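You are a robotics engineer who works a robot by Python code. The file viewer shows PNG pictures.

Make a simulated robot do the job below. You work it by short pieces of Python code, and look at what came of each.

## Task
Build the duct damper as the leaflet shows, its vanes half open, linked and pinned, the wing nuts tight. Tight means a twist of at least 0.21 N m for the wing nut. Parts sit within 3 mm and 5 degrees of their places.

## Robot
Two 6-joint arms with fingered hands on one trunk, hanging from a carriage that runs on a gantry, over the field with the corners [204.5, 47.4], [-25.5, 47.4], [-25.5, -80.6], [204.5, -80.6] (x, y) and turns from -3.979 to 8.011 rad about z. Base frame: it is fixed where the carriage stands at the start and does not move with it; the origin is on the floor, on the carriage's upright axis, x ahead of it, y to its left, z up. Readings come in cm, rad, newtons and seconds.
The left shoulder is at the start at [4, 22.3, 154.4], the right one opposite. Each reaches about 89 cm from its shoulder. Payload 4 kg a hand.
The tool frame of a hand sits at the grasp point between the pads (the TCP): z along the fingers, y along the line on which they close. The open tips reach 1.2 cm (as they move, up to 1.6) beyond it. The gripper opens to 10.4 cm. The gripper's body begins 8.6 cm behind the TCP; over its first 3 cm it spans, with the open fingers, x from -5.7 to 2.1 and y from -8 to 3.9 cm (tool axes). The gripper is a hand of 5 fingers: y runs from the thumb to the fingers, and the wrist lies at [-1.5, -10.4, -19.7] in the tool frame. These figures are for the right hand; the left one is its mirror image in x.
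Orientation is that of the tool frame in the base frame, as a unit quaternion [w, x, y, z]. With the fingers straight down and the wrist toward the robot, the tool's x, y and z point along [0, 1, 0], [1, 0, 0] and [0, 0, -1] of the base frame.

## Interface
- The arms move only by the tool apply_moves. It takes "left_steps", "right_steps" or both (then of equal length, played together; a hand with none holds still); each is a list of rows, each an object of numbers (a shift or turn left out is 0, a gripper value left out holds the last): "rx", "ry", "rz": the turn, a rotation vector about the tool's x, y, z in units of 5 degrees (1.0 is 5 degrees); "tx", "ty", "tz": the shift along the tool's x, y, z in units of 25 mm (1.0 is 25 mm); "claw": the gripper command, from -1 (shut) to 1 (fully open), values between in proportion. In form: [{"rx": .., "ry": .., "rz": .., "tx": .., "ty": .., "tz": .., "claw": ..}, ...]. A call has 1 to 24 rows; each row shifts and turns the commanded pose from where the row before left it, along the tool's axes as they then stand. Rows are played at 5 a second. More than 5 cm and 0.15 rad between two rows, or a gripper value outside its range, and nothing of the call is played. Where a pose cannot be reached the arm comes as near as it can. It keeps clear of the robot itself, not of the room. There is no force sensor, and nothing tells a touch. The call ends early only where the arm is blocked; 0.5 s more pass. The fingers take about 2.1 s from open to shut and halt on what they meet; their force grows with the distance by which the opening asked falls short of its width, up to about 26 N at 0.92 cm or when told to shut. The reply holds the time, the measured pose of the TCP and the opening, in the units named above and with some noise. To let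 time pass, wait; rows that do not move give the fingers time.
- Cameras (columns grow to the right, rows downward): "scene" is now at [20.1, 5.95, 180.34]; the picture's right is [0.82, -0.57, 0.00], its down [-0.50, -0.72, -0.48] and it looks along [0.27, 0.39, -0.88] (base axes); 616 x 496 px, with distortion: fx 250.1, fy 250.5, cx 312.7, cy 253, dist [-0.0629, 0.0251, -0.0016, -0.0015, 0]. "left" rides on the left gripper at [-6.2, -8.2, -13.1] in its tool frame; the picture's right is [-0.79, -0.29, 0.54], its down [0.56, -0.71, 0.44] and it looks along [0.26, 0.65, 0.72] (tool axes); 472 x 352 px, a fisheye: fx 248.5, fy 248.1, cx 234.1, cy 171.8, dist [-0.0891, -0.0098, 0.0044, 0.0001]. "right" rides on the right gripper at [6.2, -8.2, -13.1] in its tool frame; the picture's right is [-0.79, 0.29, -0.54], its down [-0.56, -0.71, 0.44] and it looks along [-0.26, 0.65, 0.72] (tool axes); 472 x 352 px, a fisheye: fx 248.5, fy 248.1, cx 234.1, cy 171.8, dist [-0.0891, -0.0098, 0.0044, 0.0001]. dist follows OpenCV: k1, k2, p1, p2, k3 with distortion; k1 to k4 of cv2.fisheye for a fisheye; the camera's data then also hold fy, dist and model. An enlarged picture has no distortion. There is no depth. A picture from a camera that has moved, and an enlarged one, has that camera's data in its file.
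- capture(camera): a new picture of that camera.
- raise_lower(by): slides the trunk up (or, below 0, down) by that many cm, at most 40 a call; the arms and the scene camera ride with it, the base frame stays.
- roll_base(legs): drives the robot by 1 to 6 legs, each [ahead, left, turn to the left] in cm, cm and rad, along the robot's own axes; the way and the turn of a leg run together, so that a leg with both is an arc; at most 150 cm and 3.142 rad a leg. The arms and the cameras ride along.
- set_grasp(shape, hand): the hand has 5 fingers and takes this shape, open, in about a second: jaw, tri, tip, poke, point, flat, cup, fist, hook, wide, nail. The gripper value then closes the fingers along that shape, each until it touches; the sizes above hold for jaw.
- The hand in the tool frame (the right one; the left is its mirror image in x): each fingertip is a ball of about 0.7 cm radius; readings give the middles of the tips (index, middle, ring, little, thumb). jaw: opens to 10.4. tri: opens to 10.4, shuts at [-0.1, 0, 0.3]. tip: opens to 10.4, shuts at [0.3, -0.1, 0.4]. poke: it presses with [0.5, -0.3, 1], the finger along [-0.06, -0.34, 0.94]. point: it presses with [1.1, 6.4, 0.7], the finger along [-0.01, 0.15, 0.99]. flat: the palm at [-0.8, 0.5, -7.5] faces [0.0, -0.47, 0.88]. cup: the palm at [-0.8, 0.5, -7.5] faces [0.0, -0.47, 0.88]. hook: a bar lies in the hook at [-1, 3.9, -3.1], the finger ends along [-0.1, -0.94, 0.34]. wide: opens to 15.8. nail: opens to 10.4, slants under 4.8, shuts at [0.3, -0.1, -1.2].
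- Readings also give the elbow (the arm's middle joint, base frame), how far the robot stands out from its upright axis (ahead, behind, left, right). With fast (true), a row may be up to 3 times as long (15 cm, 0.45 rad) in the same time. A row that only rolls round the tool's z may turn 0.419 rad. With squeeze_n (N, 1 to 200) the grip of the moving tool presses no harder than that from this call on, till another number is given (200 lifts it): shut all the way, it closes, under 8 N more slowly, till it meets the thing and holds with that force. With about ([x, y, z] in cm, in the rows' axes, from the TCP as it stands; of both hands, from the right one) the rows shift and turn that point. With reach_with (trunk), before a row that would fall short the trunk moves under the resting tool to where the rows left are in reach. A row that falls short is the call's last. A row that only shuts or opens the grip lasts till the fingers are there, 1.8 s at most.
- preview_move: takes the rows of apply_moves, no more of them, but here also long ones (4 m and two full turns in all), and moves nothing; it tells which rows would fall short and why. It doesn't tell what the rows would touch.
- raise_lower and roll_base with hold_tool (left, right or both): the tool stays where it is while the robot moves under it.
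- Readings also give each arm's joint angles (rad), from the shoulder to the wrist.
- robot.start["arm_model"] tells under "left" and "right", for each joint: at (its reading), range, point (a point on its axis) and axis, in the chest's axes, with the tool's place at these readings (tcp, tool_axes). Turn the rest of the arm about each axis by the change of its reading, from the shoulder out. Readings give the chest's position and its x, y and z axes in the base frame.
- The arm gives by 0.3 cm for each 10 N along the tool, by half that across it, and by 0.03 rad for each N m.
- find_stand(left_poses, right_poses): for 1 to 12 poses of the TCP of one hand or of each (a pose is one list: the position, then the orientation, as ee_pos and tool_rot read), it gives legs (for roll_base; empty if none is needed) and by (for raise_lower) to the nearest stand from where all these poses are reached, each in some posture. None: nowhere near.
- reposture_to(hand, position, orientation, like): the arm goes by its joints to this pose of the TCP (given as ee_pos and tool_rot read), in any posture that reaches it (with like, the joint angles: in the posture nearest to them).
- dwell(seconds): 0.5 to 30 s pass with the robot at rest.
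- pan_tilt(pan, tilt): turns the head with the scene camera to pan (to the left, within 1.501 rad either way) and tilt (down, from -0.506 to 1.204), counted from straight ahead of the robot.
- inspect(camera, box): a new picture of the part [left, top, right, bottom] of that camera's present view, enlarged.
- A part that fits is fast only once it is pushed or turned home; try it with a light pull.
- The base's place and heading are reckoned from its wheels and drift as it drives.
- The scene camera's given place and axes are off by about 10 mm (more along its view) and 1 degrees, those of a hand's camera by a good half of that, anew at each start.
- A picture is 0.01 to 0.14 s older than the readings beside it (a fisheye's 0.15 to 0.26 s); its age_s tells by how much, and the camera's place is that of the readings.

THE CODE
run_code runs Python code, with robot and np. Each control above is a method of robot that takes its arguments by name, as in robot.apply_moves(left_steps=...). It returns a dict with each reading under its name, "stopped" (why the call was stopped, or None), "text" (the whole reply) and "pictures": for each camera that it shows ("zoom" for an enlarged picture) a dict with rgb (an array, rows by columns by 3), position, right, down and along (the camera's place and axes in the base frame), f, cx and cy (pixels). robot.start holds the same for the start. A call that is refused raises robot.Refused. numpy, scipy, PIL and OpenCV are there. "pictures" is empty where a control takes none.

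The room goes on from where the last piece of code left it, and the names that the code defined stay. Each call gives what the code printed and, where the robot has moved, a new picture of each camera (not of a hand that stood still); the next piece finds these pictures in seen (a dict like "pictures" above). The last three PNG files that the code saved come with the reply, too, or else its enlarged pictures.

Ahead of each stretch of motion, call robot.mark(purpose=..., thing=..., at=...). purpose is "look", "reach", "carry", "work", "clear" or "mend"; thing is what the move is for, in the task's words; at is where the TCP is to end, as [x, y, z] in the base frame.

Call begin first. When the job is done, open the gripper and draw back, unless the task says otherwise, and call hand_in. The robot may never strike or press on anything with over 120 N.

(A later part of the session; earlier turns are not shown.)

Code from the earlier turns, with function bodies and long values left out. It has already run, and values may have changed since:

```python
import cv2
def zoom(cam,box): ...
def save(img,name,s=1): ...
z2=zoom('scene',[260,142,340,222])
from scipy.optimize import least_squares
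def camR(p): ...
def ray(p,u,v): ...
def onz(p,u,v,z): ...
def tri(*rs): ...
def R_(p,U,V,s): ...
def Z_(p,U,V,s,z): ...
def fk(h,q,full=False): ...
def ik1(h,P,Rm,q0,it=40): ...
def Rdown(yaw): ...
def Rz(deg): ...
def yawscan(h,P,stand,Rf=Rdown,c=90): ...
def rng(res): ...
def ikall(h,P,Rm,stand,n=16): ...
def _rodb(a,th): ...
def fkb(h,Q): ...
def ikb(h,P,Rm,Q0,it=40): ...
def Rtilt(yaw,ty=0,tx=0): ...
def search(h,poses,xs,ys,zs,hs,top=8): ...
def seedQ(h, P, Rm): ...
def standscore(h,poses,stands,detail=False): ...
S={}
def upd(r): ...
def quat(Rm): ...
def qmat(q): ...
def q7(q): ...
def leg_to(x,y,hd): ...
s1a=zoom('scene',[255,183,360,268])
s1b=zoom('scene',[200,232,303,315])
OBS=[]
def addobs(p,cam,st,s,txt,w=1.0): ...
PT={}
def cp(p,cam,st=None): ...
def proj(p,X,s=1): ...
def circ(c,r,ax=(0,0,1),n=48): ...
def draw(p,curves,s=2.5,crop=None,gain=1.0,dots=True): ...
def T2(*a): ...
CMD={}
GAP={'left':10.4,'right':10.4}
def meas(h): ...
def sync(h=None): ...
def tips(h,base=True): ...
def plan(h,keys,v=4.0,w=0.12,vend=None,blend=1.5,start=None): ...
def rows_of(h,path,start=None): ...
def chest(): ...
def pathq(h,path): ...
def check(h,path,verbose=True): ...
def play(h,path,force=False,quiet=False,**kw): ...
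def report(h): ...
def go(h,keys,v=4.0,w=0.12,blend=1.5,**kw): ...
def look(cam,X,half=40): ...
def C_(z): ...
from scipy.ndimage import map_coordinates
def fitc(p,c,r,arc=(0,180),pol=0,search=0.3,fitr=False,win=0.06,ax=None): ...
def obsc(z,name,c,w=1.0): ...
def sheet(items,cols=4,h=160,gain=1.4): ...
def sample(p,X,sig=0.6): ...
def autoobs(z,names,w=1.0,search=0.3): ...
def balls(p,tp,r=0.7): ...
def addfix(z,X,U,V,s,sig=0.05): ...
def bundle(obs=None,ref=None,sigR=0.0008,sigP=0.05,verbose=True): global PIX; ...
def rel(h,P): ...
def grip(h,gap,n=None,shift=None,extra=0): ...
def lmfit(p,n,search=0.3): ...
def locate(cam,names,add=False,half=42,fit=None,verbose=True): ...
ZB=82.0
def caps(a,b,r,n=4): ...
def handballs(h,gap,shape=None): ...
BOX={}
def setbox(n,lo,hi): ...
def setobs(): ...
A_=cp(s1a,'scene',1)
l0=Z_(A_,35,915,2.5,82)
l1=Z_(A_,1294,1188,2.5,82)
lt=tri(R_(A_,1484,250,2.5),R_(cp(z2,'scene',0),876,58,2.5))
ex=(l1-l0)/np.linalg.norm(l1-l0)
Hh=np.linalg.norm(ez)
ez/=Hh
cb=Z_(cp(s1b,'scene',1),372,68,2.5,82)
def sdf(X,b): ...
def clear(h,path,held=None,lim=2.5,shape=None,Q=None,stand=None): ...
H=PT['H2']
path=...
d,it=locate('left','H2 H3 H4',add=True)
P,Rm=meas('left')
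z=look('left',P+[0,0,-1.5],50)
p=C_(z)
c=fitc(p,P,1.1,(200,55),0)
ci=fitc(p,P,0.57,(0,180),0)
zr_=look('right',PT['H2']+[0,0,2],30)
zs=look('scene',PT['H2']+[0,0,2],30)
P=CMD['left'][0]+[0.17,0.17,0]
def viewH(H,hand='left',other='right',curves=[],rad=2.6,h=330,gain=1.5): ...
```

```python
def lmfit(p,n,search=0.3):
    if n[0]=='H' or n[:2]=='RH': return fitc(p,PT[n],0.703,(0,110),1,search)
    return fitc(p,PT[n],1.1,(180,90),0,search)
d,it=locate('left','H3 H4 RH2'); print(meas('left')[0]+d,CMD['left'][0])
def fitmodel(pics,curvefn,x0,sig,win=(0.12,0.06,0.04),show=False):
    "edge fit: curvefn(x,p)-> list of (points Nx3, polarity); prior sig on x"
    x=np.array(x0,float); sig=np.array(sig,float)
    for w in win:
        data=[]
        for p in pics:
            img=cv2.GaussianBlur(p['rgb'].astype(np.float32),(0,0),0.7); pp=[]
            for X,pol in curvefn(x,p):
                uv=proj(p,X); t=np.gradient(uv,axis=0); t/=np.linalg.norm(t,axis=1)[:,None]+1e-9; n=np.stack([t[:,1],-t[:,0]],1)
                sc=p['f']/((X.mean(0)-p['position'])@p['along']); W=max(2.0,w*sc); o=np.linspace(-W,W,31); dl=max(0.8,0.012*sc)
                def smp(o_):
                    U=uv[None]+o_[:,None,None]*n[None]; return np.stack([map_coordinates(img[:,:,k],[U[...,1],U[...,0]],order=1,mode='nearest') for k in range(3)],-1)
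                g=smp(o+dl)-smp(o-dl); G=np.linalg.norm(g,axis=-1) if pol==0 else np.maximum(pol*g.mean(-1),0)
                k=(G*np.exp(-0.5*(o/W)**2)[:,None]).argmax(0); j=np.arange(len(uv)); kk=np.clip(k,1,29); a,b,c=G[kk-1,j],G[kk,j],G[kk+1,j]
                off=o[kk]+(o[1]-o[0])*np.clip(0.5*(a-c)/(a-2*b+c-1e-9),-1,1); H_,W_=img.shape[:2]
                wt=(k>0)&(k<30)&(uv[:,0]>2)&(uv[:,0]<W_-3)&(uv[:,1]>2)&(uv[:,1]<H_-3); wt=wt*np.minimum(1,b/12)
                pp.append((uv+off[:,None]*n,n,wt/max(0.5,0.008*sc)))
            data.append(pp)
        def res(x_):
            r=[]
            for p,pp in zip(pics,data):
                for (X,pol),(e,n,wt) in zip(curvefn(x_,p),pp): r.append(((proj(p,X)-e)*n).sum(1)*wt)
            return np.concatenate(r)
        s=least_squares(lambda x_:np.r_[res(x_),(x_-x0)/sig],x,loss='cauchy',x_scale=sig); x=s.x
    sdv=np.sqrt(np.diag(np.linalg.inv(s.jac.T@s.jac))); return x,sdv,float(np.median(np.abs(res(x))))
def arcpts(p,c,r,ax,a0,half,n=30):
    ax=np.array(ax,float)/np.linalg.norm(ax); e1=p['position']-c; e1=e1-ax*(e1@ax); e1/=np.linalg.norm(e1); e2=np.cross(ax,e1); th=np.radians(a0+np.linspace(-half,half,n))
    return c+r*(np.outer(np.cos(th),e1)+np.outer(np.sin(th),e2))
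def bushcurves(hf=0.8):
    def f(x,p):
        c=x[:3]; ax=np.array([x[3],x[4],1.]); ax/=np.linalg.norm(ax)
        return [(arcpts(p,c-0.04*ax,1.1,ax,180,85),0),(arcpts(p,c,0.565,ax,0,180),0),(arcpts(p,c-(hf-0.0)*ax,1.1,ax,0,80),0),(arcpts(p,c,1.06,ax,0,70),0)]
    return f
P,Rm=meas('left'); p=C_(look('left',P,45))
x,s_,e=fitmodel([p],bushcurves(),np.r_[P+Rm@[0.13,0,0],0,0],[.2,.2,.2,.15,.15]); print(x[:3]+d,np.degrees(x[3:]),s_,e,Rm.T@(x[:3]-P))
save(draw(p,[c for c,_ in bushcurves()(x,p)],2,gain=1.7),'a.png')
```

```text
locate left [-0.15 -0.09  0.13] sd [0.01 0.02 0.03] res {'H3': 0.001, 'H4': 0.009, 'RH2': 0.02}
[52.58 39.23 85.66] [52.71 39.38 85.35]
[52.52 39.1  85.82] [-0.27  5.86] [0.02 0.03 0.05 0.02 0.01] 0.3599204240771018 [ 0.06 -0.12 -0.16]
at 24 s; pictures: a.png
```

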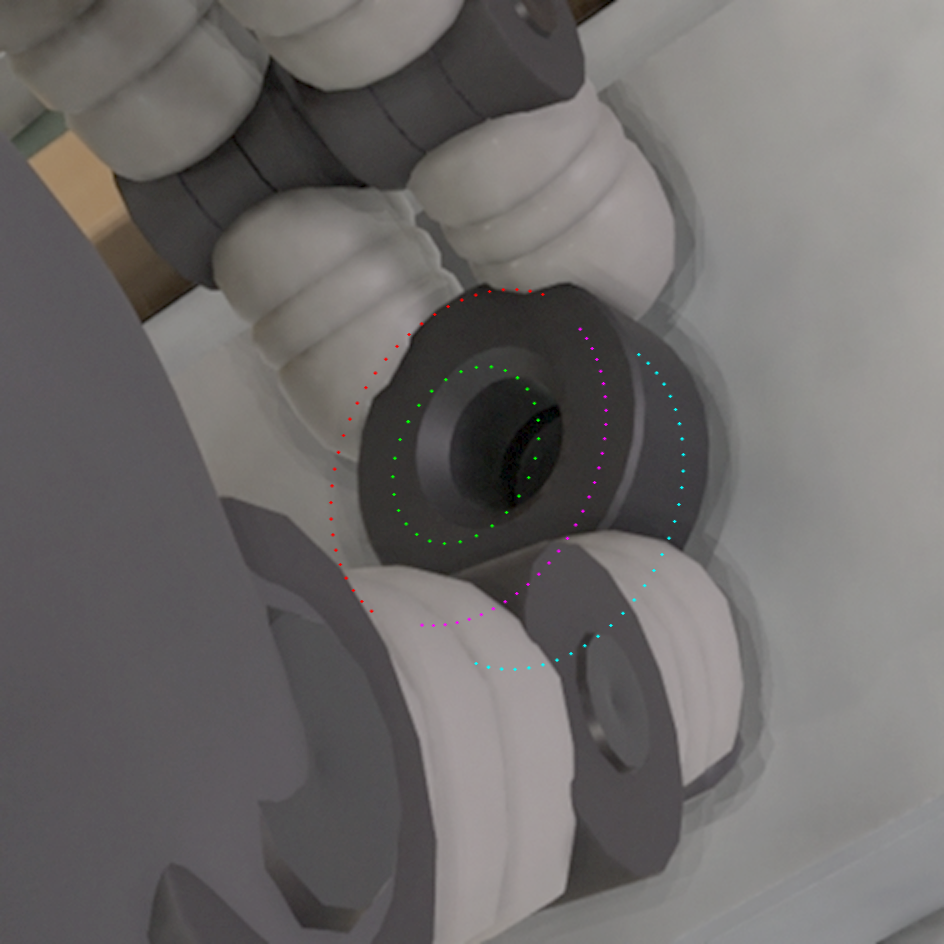

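```python
def fitbush(p,c0,hf=0.8,extra=[]):
    c=fitc(p,c0,0.565,(0,180),0,search=0.45)[0]
    x,s_,e=fitmodel([p]+extra,bushcurves(hf),np.r_[c,0,0],[.2,.2,.2,.15,.15],win=(0.08,0.05,0.03))
    return x,s_,e
x,s_,e=fitbush(p,P); print(x[:3]+d,np.degrees(x[3:]),s_,e,Rm.T@(x[:3]-P))
save(draw(p,[c for c,_ in bushcurves()(x,p)],2,gain=1.7),'a.png')
```

```text
[52.74 39.57 85.83] [3.42 2.6 ] [0.02 0.03 0.04 0.01 0.01] 0.32258494897676626 [-0.16  0.34 -0.18]
at 24 s; pictures: a.png
```

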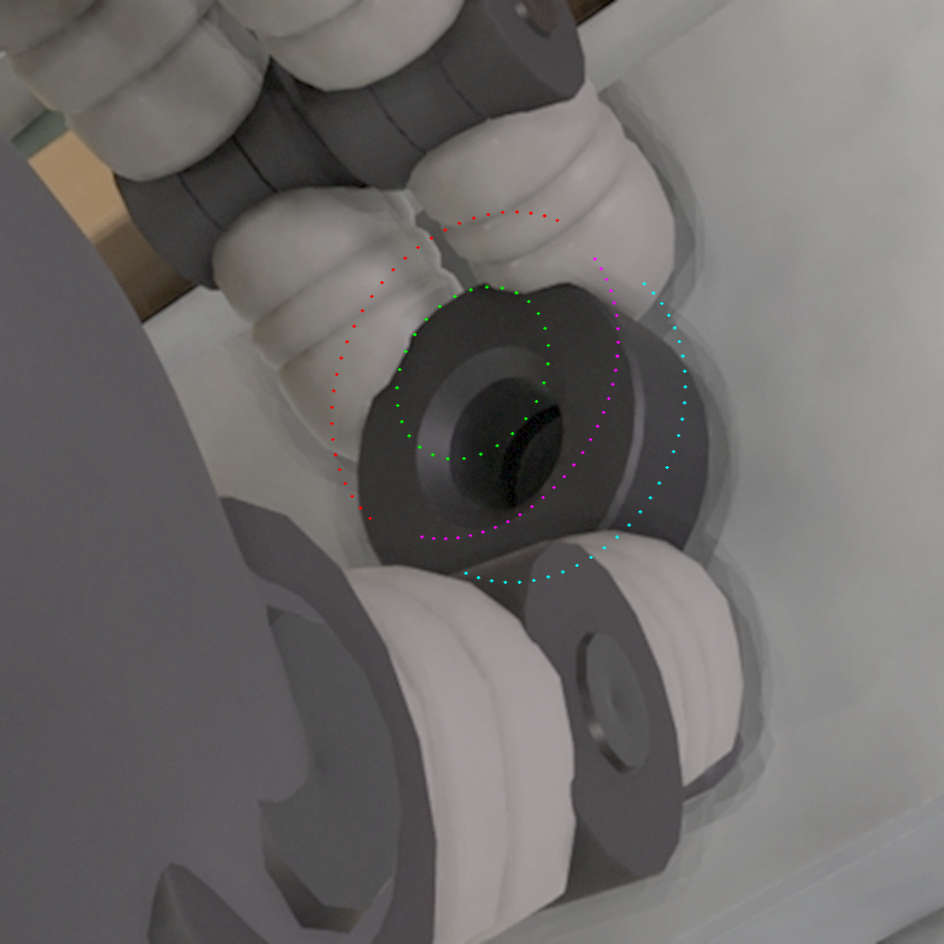

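```python
c=Z_(p,491,437,2,P[2]-0.05)
def bushcurves(hf=0.8):
    def f(x,p):
        c=x[:3]; ax=np.array([x[3],x[4],1.]); ax/=np.linalg.norm(ax)
        return [(arcpts(p,c-0.04*ax,1.1,ax,205,25,12),0),(arcpts(p,c,0.565,ax,0,180,60),0),(arcpts(p,c-hf*ax,1.1,ax,50,35),0),(arcpts(p,c,1.06,ax,55,35),0),(arcpts(p,c-0.14*ax,0.425,ax,180,80),0)]
    return f
x,s_,e=fitmodel([p],bushcurves(),np.r_[c,0,0],[.2,.2,.2,.15,.15],win=(0.06,0.04,0.03)); print(x[:3]+d,np.degrees(x[3:]),s_,e,Rm.T@(x[:3]-P))
save(draw(p,[c for c,_ in bushcurves()(x,p)],2,gain=1.7),'a.png')
```

```text
[52.69 39.16 85.74] [0.27 3.32] [0.01 0.02 0.03 0.01 0.01] 0.7745349315480898 [-0.11 -0.07 -0.09]
at 24 s; pictures: a.png
```

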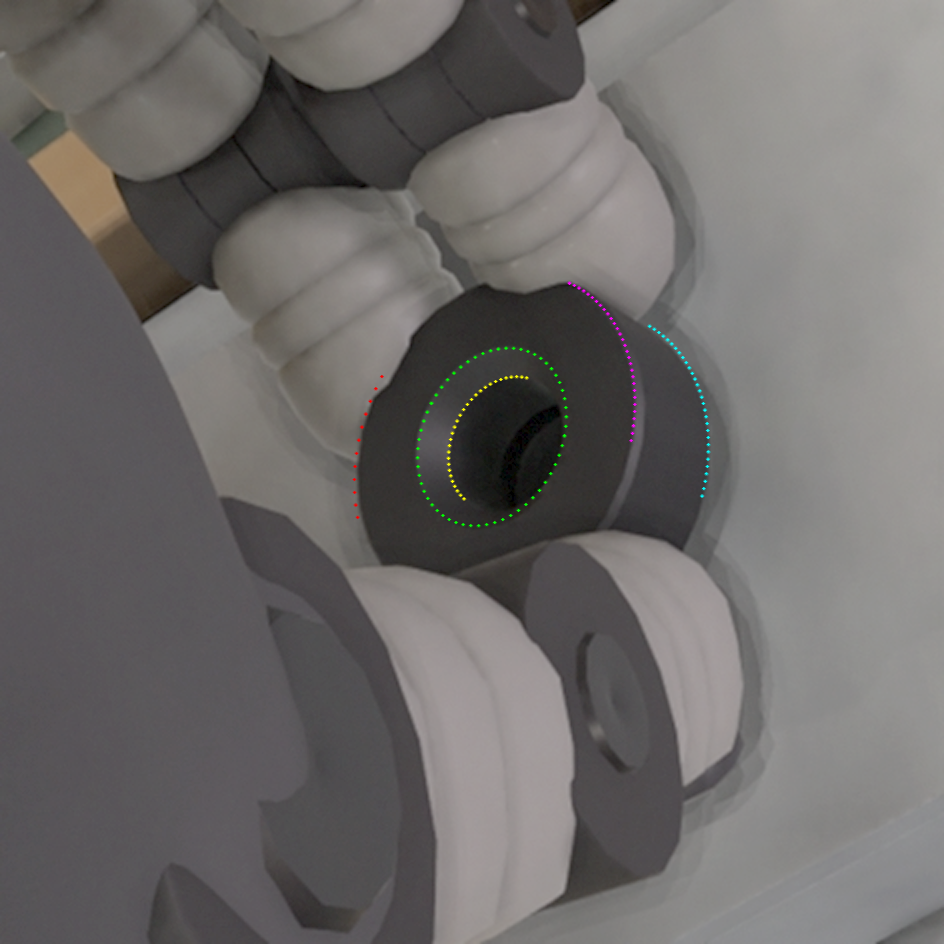

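```python
robot.mark(purpose='clear',thing='black bush 1',at=[52.6,39.2,87.2])
P=CMD['left'][0]; Rm=CMD['left'][1]
play('left',[(P+[0,0,0.1],Rm,2.9),(P+[0,0,0.2],Rm,2.9),(P+[-0.05,-0.08,1.0],Rm,2.9),(P+[-0.1,-0.15,1.85],Rm,2.9)]); print(S['left_fingertips'])
d,it=locate('left','H3 H4 RH2'); print(meas('left')[0]+d,CMD['left'][0])
its=viewH(PT['H2']+[0,0,0.8],curves=[circ(PT['H2']+[0,0,0.8],1.1)])
```

```text
NOTE ["left joints allow a turn about the tool's z of: [3.142, -2.618]"]
left t 25.8 P [52.75 39.14 87.01] dP [ 0.14 -0.09 -0.19] dR [-0.   -0.11  0.  ] gap 3.07 chest z 142.44
[[-0.7, 2.22, 0.44], [1.0, 2.21, 0.43], [2.63, -0.69, -5.81], [4.17, -0.86, -6.36], [-0.01, -2.35, 0.29]]
locate left [-0.08  0.07  0.22] sd [0.01 0.02 0.03] res {'H3': 0.007, 'H4': 0.002, 'RH2': 0.021}
[52.67 39.21 87.23] [52.61 39.23 87.2 ]
at 26 s; pictures: scene, left, a.png
```

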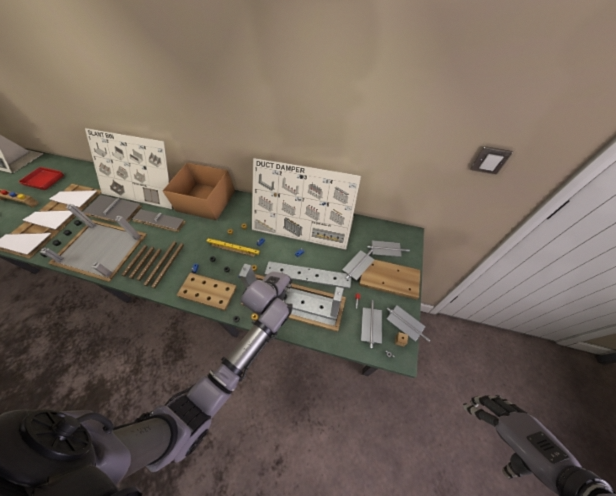

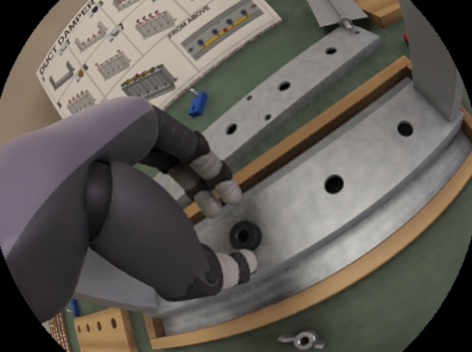

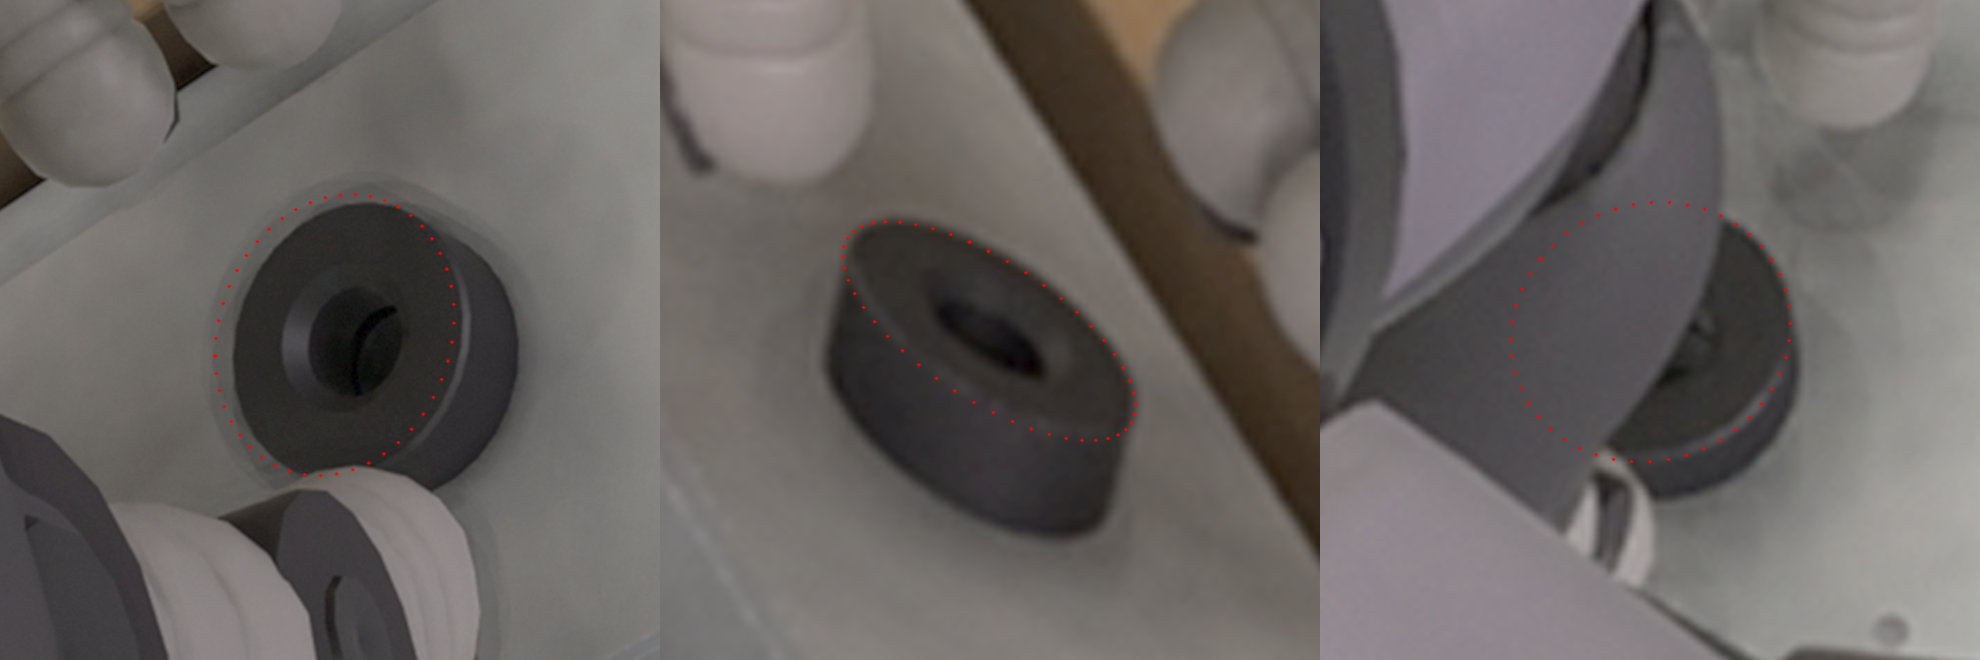

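```python
def seat(cam,d,H,hf,rad=1.1):
    p=C_(look(cam,H+[0,0,hf],45)); p['position']=p['position']+d
    c=fitc(p,H+[0,0,hf],rad,(180,80),0)[0]; v=c-p['position']; t=((H-c)[:2]@v[:2])/(v[:2]@v[:2]); X=c+t*v
    print('top height over plate',round(X[2]-H[2],2),'side error',round(float(np.linalg.norm((X-H)[:2])),2))
seat('left',d,PT['H2'],0.8)
K=PT['K1'].copy(); K[2]=83.8; yaw=100
off=Rdown(yaw)@[0.12,0.0,0]
path=plan('left',[((51.5,38.5,97),None,3.4),((46,38,104),Rdown(95)),((33,42,103),Rdown(yaw)),(K-off+[0,0,7],None),(K-off+[0,0,2.6],None,None,1.5)],v=4.5)
check('left',path); clear('left',path)
robot.mark(purpose='reach',thing='black bush 2',at=[float(a) for a in K])
```

```text
top height over plate 0.92 side error 0.01
rows 15 err 0.02 margins [0.89 0.52 0.4  2.44 0.57 2.08] min|q6| 0.7 max dq [0.07 0.19 0.16 0.12 0.13 0.13] end q [-0.01  0.65  1.24  0.4  -0.7   0.45]
clear {'fingers-postL': (2.2, 5), 'thumb-postL': (2.3, 5), 'cam-postL': (2.1, 14)}
at 26 s; pictures: 120_zoom.png
```

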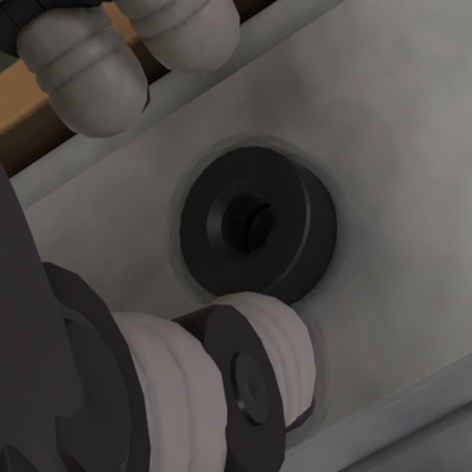

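```python
def seat(cam,d,H,hf,rad=1.1,arcb=(0,75),arct=(180,80)):
    p=C_(look(cam,H+[0,0,hf],45)); p['position']=p['position']+d; out=[]; cv=[]
    for c0,arc in((H+[0,0,hf],arct),(H,arcb)):
        c=fitc(p,c0,rad,arc,0,search=0.2)[0]; v=c-p['position']; t=((H-c)[:2]@v[:2])/(v[:2]@v[:2]); X=c+t*v; out.append((round(float(X[2]-H[2]),2),round(float(np.linalg.norm((X-H)[:2])),2))); cv.append(circ(c,rad))
    print(cam,'top (height, side error)',out[0],'lower edge',out[1]); return (p,cv,H+[0,0,hf/2],2.0)
i1=seat('left',d,PT['H2'],0.85,arcb=(35,40)); dr,_=locate('right','H1 H3 Y2 K4'); i2=seat('right',dr,PT['H2'],0.85)
save(sheet([i1,i2],2,350,1.7),'a.png')
```

```text
left top (height, side error) (0.92, 0.01) lower edge (0.12, 0.01)
poor H1 0.048 0.48333333333333334
locate right [-0.03  0.    0.04] sd [0.08 0.05 0.05] res {'H3': 0.017, 'Y2': 0.01, 'K4': 0.041}
right top (height, side error) (0.87, 0.01) lower edge (0.05, 0.0)
at 26 s; pictures: a.png
```

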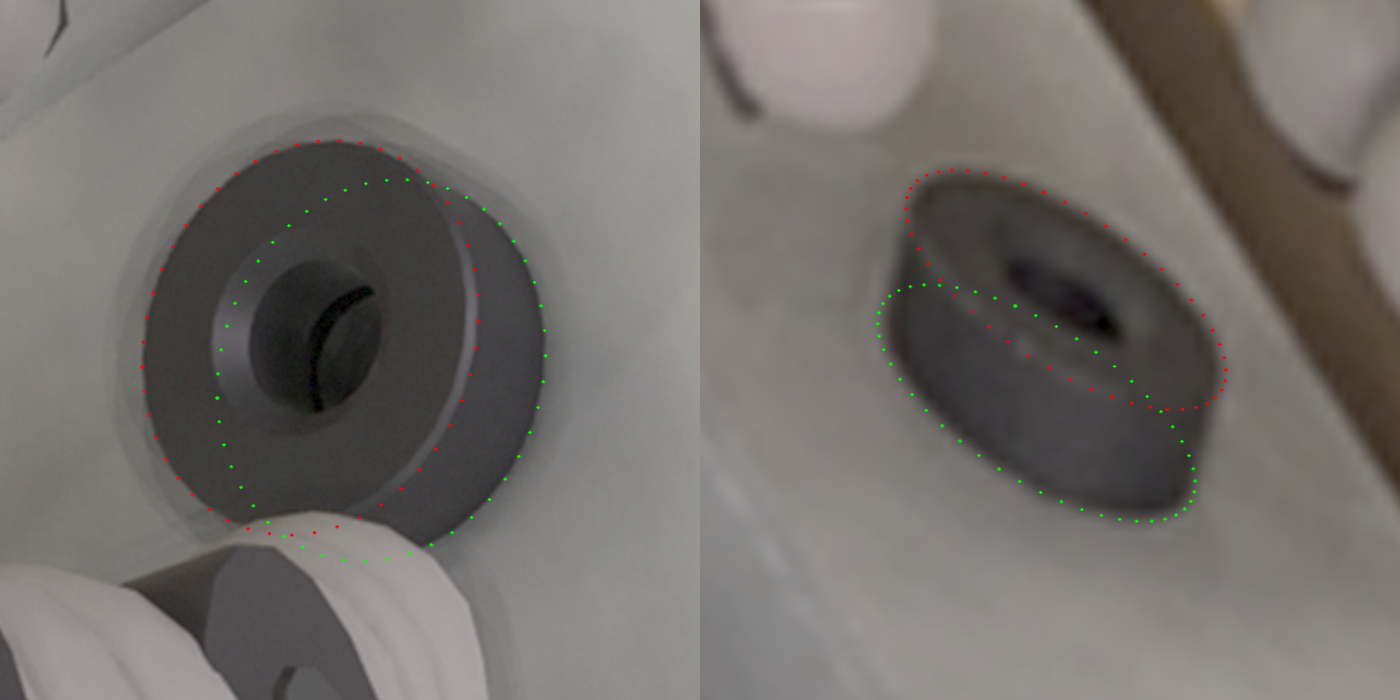

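```python
robot.mark(purpose='reach',thing='black bush 2',at=[float(a) for a in K])
path=plan('left',[((51.5,38.5,97),None,3.4),((46,38,104),Rdown(95)),((33,42,103),Rdown(yaw)),(K-off+[0,0,7],None),(K-off+[0,0,3.2],None,None,2),(K-off+[0,0,2.6],None,None,0.6)],v=4.5)
play('left',path); print(S['left_fingertips'])
def intool(h,X): P,Rm=meas(h); return Rm.T@(np.array(X)-P)
def findbush(h,K,show=True):
    "bush top, in the frame of the commanded pose"
    P,Rm=meas(h); dz=P[2]-CMD[h][0][2]
    p=C_(look(h,K+[0,0,dz],45)); c,r,e,ok=fitc(p,K+[0,0,dz],1.1,(180,85),0,0.4); X=c-P+CMD[h][0]; print('bush',X,'was',K,round(e,3),ok)
    if show: save(sheet([(p,[circ(c,1.1)],c,2.2)],1,250,1.6),'a.png')
    return X
Kn=findbush('left',K)
```

```text
NOTE ["left joints allow a turn about the tool's z of: [1.047, -1.745]"]
left t 29.2 P [26.63 44.6  86.36] dP [-0.05  0.05 -0.04] dR [ 0.01 -0.11 -0.24] gap 3.44 chest z 142.44
[[-0.82, 2.38, 0.35], [0.94, 2.43, 0.43], [2.58, -0.71, -5.58], [4.14, -1.0, -6.16], [0.05, -2.35, 0.27]]
bush [26.72 44.38 83.8 ] was [26.57 44.53 83.8 ] 0.003 0.95
at 29 s; pictures: scene, left, a.png
```

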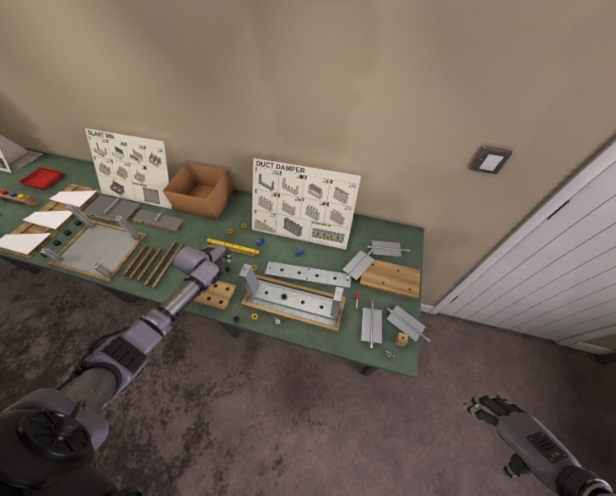

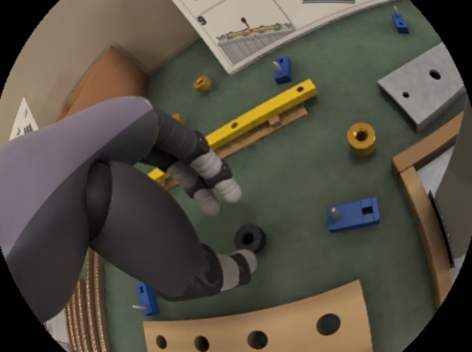

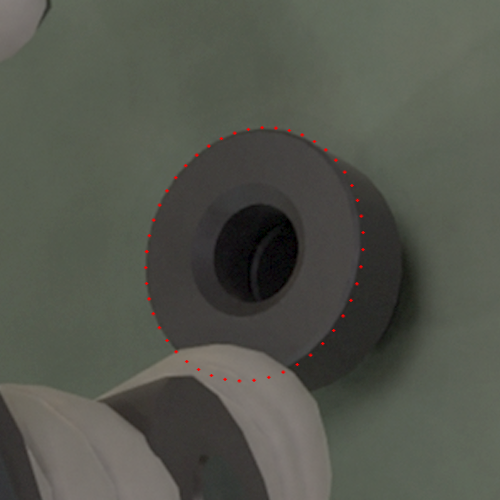

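```python
d,it=locate('left','Y3 Y1 K1 RH1',add=True); print(meas('left')[0]+d,CMD['left'][0])
cr3=look('left',(34.3,43.7,83),45); cr2=look('left',(34.3,61,83),40); cr4=look('left',(13.6,41.5,83),40)
sd=bundle(sigP=0.08)
for n in 'H1 H2 H3 H4 K1 K2 K3 K4 Y2'.split(): print(n,PT[n],sd[n])
d,it=locate('left','Y3 Y1 K1 RH1'); print(meas('left')[0]+d,CMD['left'][0])
save(sheet(it),'a.png'); save(np.hstack([cr3['rgb'],cr2['rgb'],cr4['rgb']]),'b.png',1.3)
```

```text
locate left [-0.02  0.04  0.15] sd [0.01 0.02 0.02] res {'Y3': 0.022, 'Y1': 0.013, 'K1': 0.014, 'RH1': 0.017}
[26.61 44.64 86.51] [26.68 44.55 86.4 ]
rms px 0.26 pix [-0.2  -0.28] drift {0: [-0.0261, -0.1716, -0.0008], 1: [0.0, 0.0, 0.0]} tips [ 0.1   0.04  0.03 -0.1  -0.05  0.02  0.   -0.12]
scene [ 0.2  -0.03  0.91] [-0.32 -0.2   0.3 ] sd [0.11 0.1  0.13] [0.05 0.06 0.07]
left [ 0.2  -0.12  1.61] [-0.56  0.16 -0.01] sd [0.06 0.05 0.09] [0.07 0.06 0.07]
right [-0.02 -0.18 -0.24] [-0.53 -0.65 -0.06] sd [0.04 0.05 0.12] [0.06 0.05 0.06]
view dev deg [0.06 0.02 0.03 0.05 0.   0.02 0.01 0.   0.06 0.05 0.07 0.01 0.02 0.02] cm [0.04 0.1  0.09 0.1  0.04 0.09 0.13 0.09 0.18 0.16 0.18 0.04 0.03 0.03]
  out left 0 PLfl [1.54 0.59]
  out right 0 PRfl [-1.3  -0.52]
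  out left 1 Btr [-1.22 -0.28]
H1 [45.53 39.22 84.13] [0.05 0.05 0.1 ]
H2 [52.53 39.24 84.12] [0.05 0.05 0.1 ]
H3 [59.52 39.23 84.13] [0.05 0.06 0.1 ]
H4 [66.52 39.26 84.11] [0.05 0.06 0.1 ]
K1 [26.55 44.56 83.65] [0.06 0.06 0.12]
K2 [18.67 47.39 83.64] [0.08 0.08 0.14]
K3 [37.57 31.57 83.66] [0.05 0.05 0.1 ]
K4 [38.84 27.19 83.69] [0.05 0.05 0.1 ]
Y2 [44.81 29.7  83.87] [0.05 0.05 0.1 ]
locate left [-0.02  0.06  0.08] sd [0.01 0.02 0.02] res {'Y3': 0.008, 'Y1': 0.015, 'K1': 0.001, 'RH1': 0.012}
[26.61 44.66 86.44] [26.68 44.55 86.4 ]
at 29 s; pictures: a.png, b.png
```

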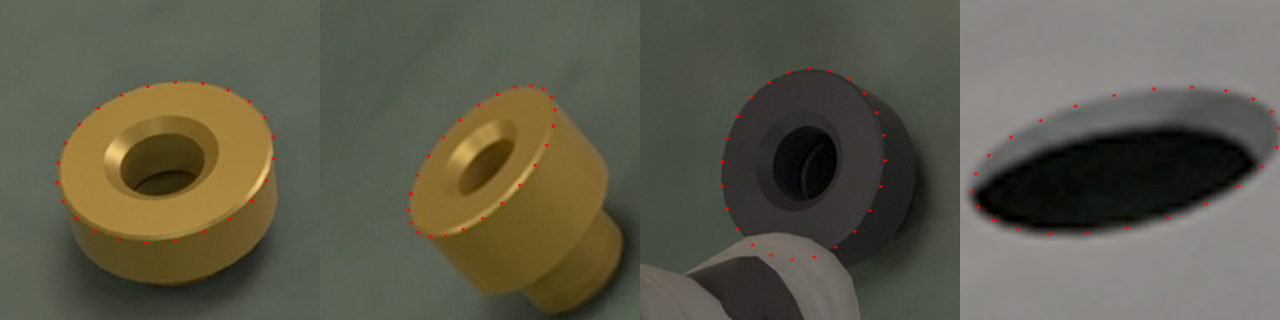

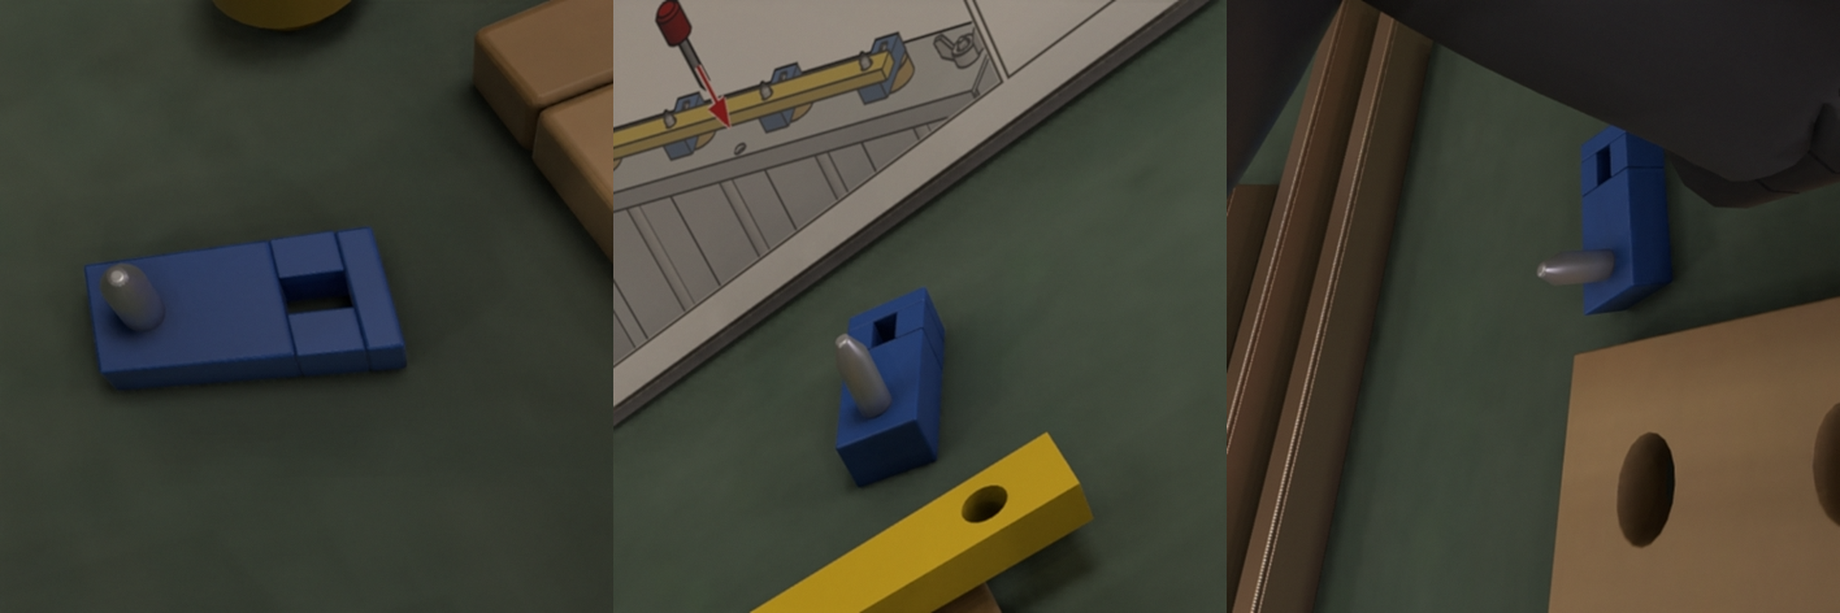

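```python
ZB=81.9
def truepos(h,names,**k):
    d,it=locate(h,names,**k); T=meas(h)[0]+d; print('true',T,'true-cmd',T-CMD[h][0]); return T,d
e=np.array([26.61,44.66,86.44])-CMD['left'][0]
Rg=Rtilt(yaw,0,-4); G=np.array([PT['K1'][0],PT['K1'][1],83.68])-Rdown(yaw)@[0.1,0.05,0]-e
go('left',[(G+[0,0,0.8],Rg,None,1.2),(G,None,None,0.5)],blend=0,quiet=True)
grip('left',0,12)
H=PT['H3']; Rp=Rtilt(90,0,-4)
robot.mark(purpose='carry',thing='black bush 2',at=[float(H[0]),float(H[1]),85.5])
path=plan('left',[(G+[0,0,2.5],None,None,1.2),(G+[1,0,12],None),((33,42,104),None),((47,39,104.5),Rp),((57,39,99),None),((H[0]+0.1,H[1],90),None),((H[0]+0.1,H[1],87.6),None,None,1.6),((H[0]+0.1,H[1],87.0),None,None,0.6)],v=4.5)
check('left',path); clear('left',[(p,r,2.) for p,r,g in path],held=([[0,0,1.2]],[0.7]))
```

```text
NOTE ["left joints allow a turn about the tool's z of: [1.047, -1.745]"]
NOTE ["left joints allow a turn about the tool's z of: [1.047, -1.745]"]
left t 31.8 P [26.78 44.32 83.55] dP [ 0.05 -0.1  -0.09] dR [ 0.15 -0.1  -0.25] gap 1.2 chest z 142.44
[[-0.69, 1.22, 0.38], [0.99, 1.27, 0.4], [2.67, -0.67, -5.59], [4.17, -0.93, -6.27], [0.04, -1.73, 0.35]]
rows 18 err 0.01 margins [0.82 0.32 0.39 2.5  0.63 1.97] min|q6| 0.55 max dq [0.09 0.22 0.16 0.14 0.14 0.17] end q [-0.   -0.08  1.54 -0.36 -0.87  0.43]
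clear {'fingers-bench': (1.2, 0), 'thumb-bench': (1.0, 0), 'cam-postL': (2.0, 2), 'held-bench': (0.4, 0), 'held-postL': (2.1, 8), 'held-frame': (0.9, 17), 'fingers-frame': (1.8, 17), 'thumb-frame': (1.6, 17), 'held-tray': (1.6, 17), 'fingers-tray': (2.5, 17), 'thumb-tray': (2.3, 17)}
at 32 s; pictures: scene, left
```

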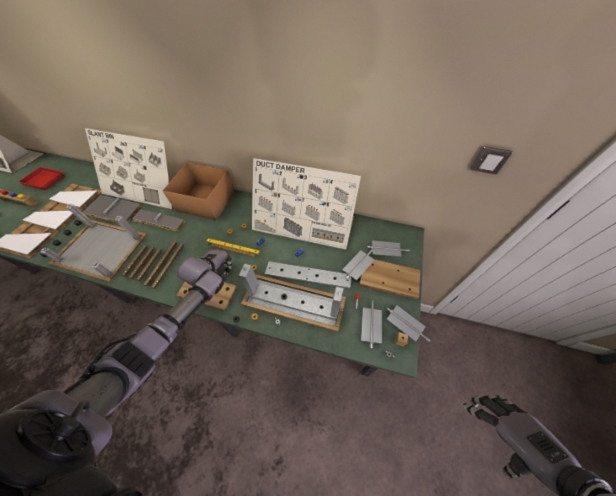

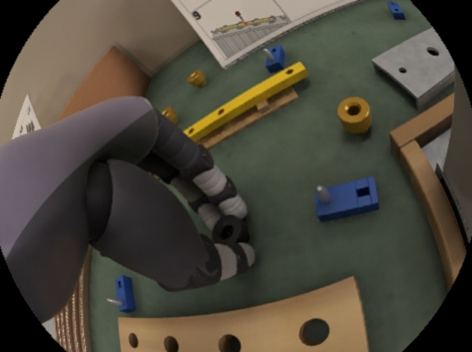

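```python
_play=play
def play(h,path,force=False,quiet=False,**kw):
    if not force and not check(h,path,False): check(h,path); raise RuntimeError('path not reachable')
    for i in range(0,len(path),24):
        ch=path[i:i+24]; r=upd(robot.apply_moves(**{h+'_steps':rows_of(h,ch)},**kw))
        CMD[h]=(ch[-1][0].copy(),ch[-1][1].copy())
        for c in ch:
            if c[2] is not None: GAP[h]=c[2]
        extra=[l for l in r['text'].split('\n') if l.split(':')[0] not in robot.start and l.strip() and 'joints allow' not in l]
        if extra: print('NOTE',extra)
        if r.get('stopped'): break
    if not quiet: report(h)
    return r
play('left',path)
def shifted(p,d): q=dict(p); q['position']=p['position']+d; return q
def bcurves(hf=0.9,ht=1.8,mine=None,sgn=1):
    def f(x,p):
        c=x[:3]; ax=np.array([x[3],x[4],1.]); ax/=np.linalg.norm(ax)
        if p['cam']==mine:
            return [(arcpts(p,c-0.05*ax,1.1,ax,205*sgn,22,12),0),(arcpts(p,c,0.565,ax,0,180,60),0),(arcpts(p,c-(hf-0.05)*ax,1.1,ax,50*sgn,30),0),(arcpts(p,c,1.05,ax,55*sgn,30),0),(arcpts(p,c-0.14*ax,0.425,ax,180,80),0)]
        return [(arcpts(p,c-0.05*ax,1.1,ax,180,30,12),0),(arcpts(p,c-(ht-0.12)*ax,0.66,ax,0,80),0),(arcpts(p,c,0.565,ax,0,60,12),0)]+[(np.array([arcpts(p,c-t*ax,0.66,ax,a,0,1)[0] for t in np.linspace(hf+0.4,ht-0.15,8)]),0) for a in(90,-90)]
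    return f
def heldbush(h,names,onames,hf=0.9,ht=1.8,seed=(0.08,-0.03,0.0)):
    o='right' if h=='left' else 'left'; T,d=truepos(h,names); Rm=meas(h)[1]; c0=T+Rm@np.array(seed)
    p=shifted(C_(look(h,c0-d,42)),d); f=bcurves(hf,ht,h,1 if h=='left' else -1)
    x,s_,e=fitmodel([p],f,np.r_[c0,0,0],[.2,.2,.08,.15,.15],win=(0.15,0.08,0.04,0.03)); pics=[p]
    if onames:
        do,_=locate(o,onames); q=shifted(C_(look(o,c0,30)),do); pics.append(q)
        x,s_,e=fitmodel(pics,f,x,[.2,.2,.15,.15,.15],win=(0.12,0.08,0.04))
    ax=np.array([x[3],x[4],1.]); foot=x[:3]-ht*ax/np.linalg.norm(ax)
    print('top',x[:3],'tilt',np.degrees(x[3:]),'foot',foot,'in tool',Rm.T@(x[:3]-T),round(e,2))
    save(sheet([(q,[c for c,_ in f(x,q)],x[:3]-[0,0,1.1],2.6) for q in pics],2,380,1.7),'a.png')
    return x,foot,T
x,foot,T=heldbush('left','H3 H4 RH2 RH3','H4 Y2 K4 RH4')
```

```text
left t 35.8 P [59.85 39.32 86.94] dP [ 0.23  0.09 -0.06] dR [-0.22 -0.22 -0.24] gap 1.2 chest z 142.44
poor RH2 0.036 0.7
locate left [-0.11 -0.02  0.15] sd [0.01 0.03 0.04] res {'H3': 0.01, 'H4': 0.007, 'RH3': 0.013}
true [59.74 39.3  87.09] true-cmd [0.12 0.06 0.09]
locate right [-0.01 -0.02 -0.03] sd [0.06 0.05 0.05] res {'H4': 0.042, 'Y2': 0.009, 'K4': 0.053, 'RH4': 0.06}
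top [59.53 39.23 87.15] tilt [ 0.86 -0.56] foot [59.5  39.25 85.35] in tool [ 0.21 -0.06 -0.06] 0.6
at 36 s; pictures: scene, left, a.png
```

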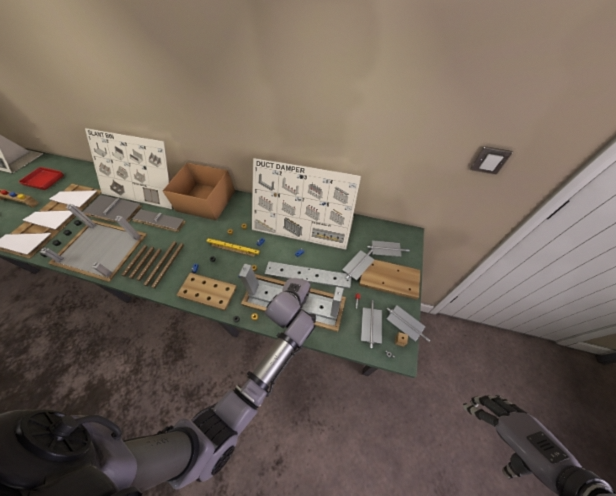

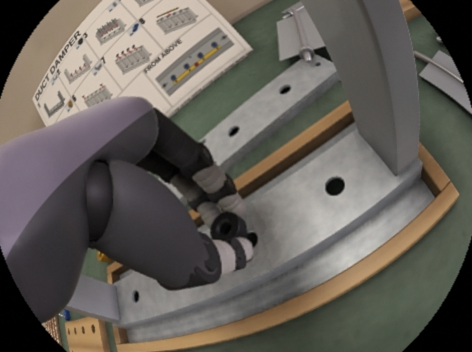

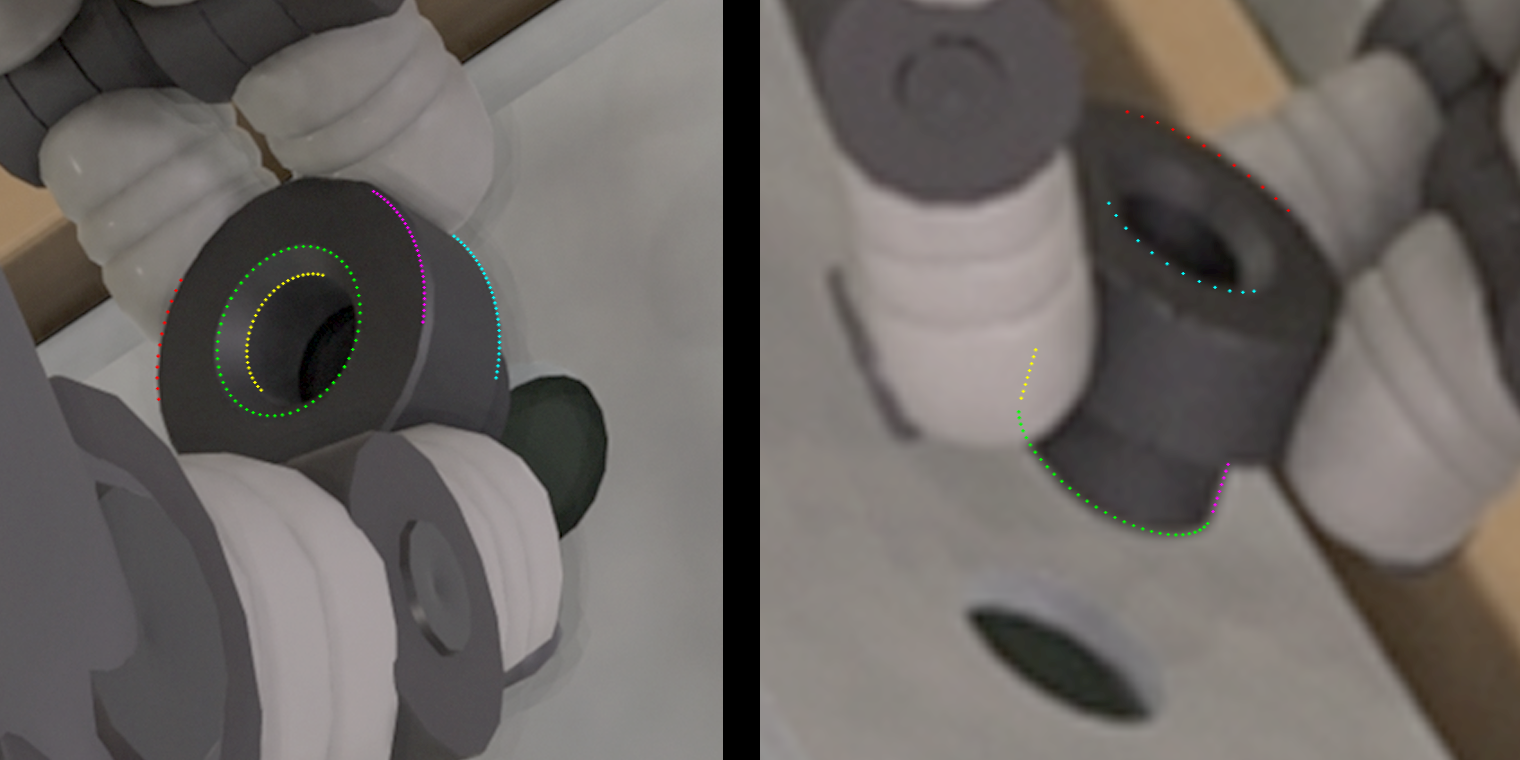

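```python
P=CMD['left'][0]+np.r_[(PT['H3']-foot)[:2],0]
go('left',[(P+[0,0,-0.8],None,None,0.8),(P+[0,0,-1.68],None,None,0.45)],blend=0)
T,d=truepos('left','H4 RH3 RH4')
its=viewH(PT['H3']+[0,0,0.8],curves=[circ(PT['H3']+[0,0,1.33],1.1)],h=250)
```

```text
left t 36.7 P [59.75 39.17 85.44] dP [ 0.11 -0.05  0.12] dR [-0.22 -0.11 -0.23] gap 1.21 chest z 142.45
locate left [-0.05  0.03  0.15] sd [0.01 0.03 0.03] res {'H4': 0.005, 'RH3': 0.015, 'RH4': 0.013}
true [59.7  39.2  85.59] true-cmd [ 0.07 -0.02  0.27]
at 37 s; pictures: scene, left, a.png
```

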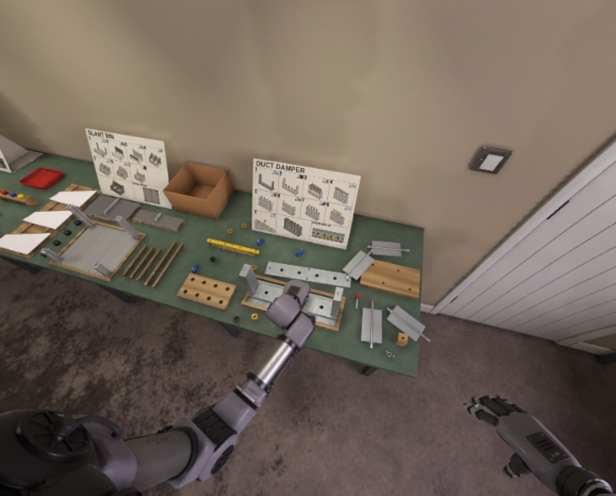

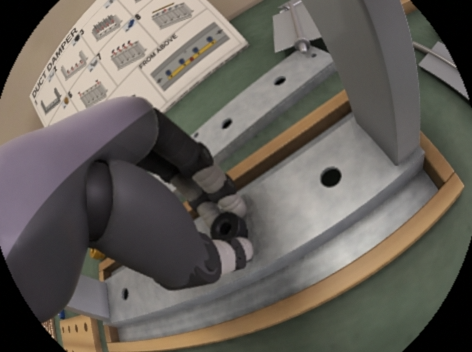

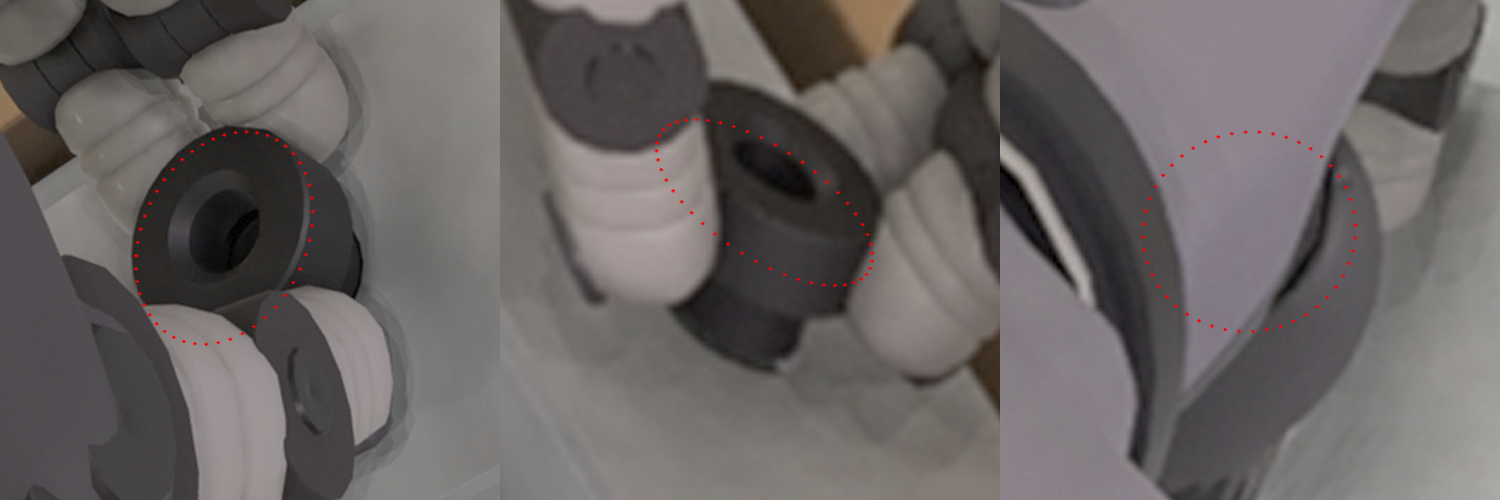

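```python
x,foot,T=heldbush('left','H4 RH3 RH4','H4 Y2 K4 RH4',seed=(0.2,-0.06,-0.2)); print(PT['H3'])
pl=shifted(C_(look('left',PT['H3']+[0.5,0,0.3],30)),d)
save(sheet([(pl,[circ(PT['H3'],0.703),circ(foot+[0,0,0.12],0.66)],PT['H3'],1.4)],1,400,2),'b.png')
```

```text
locate left [-0.05  0.03  0.15] sd [0.01 0.03 0.03] res {'H4': 0.006, 'RH3': 0.015, 'RH4': 0.013}
true [59.7  39.2  85.59] true-cmd [ 0.07 -0.02  0.27]
locate right [ 0.01 -0.   -0.04] sd [0.06 0.05 0.05] res {'H4': 0.035, 'Y2': 0.011, 'K4': 0.046, 'RH4': 0.053}
top [59.55 39.25 85.83] tilt [ 0.8  -0.03] foot [59.52 39.25 84.03] in tool [ 0.15  0.06 -0.24] 0.81
[59.52 39.23 84.13]
at 37 s; pictures: a.png, b.png
```

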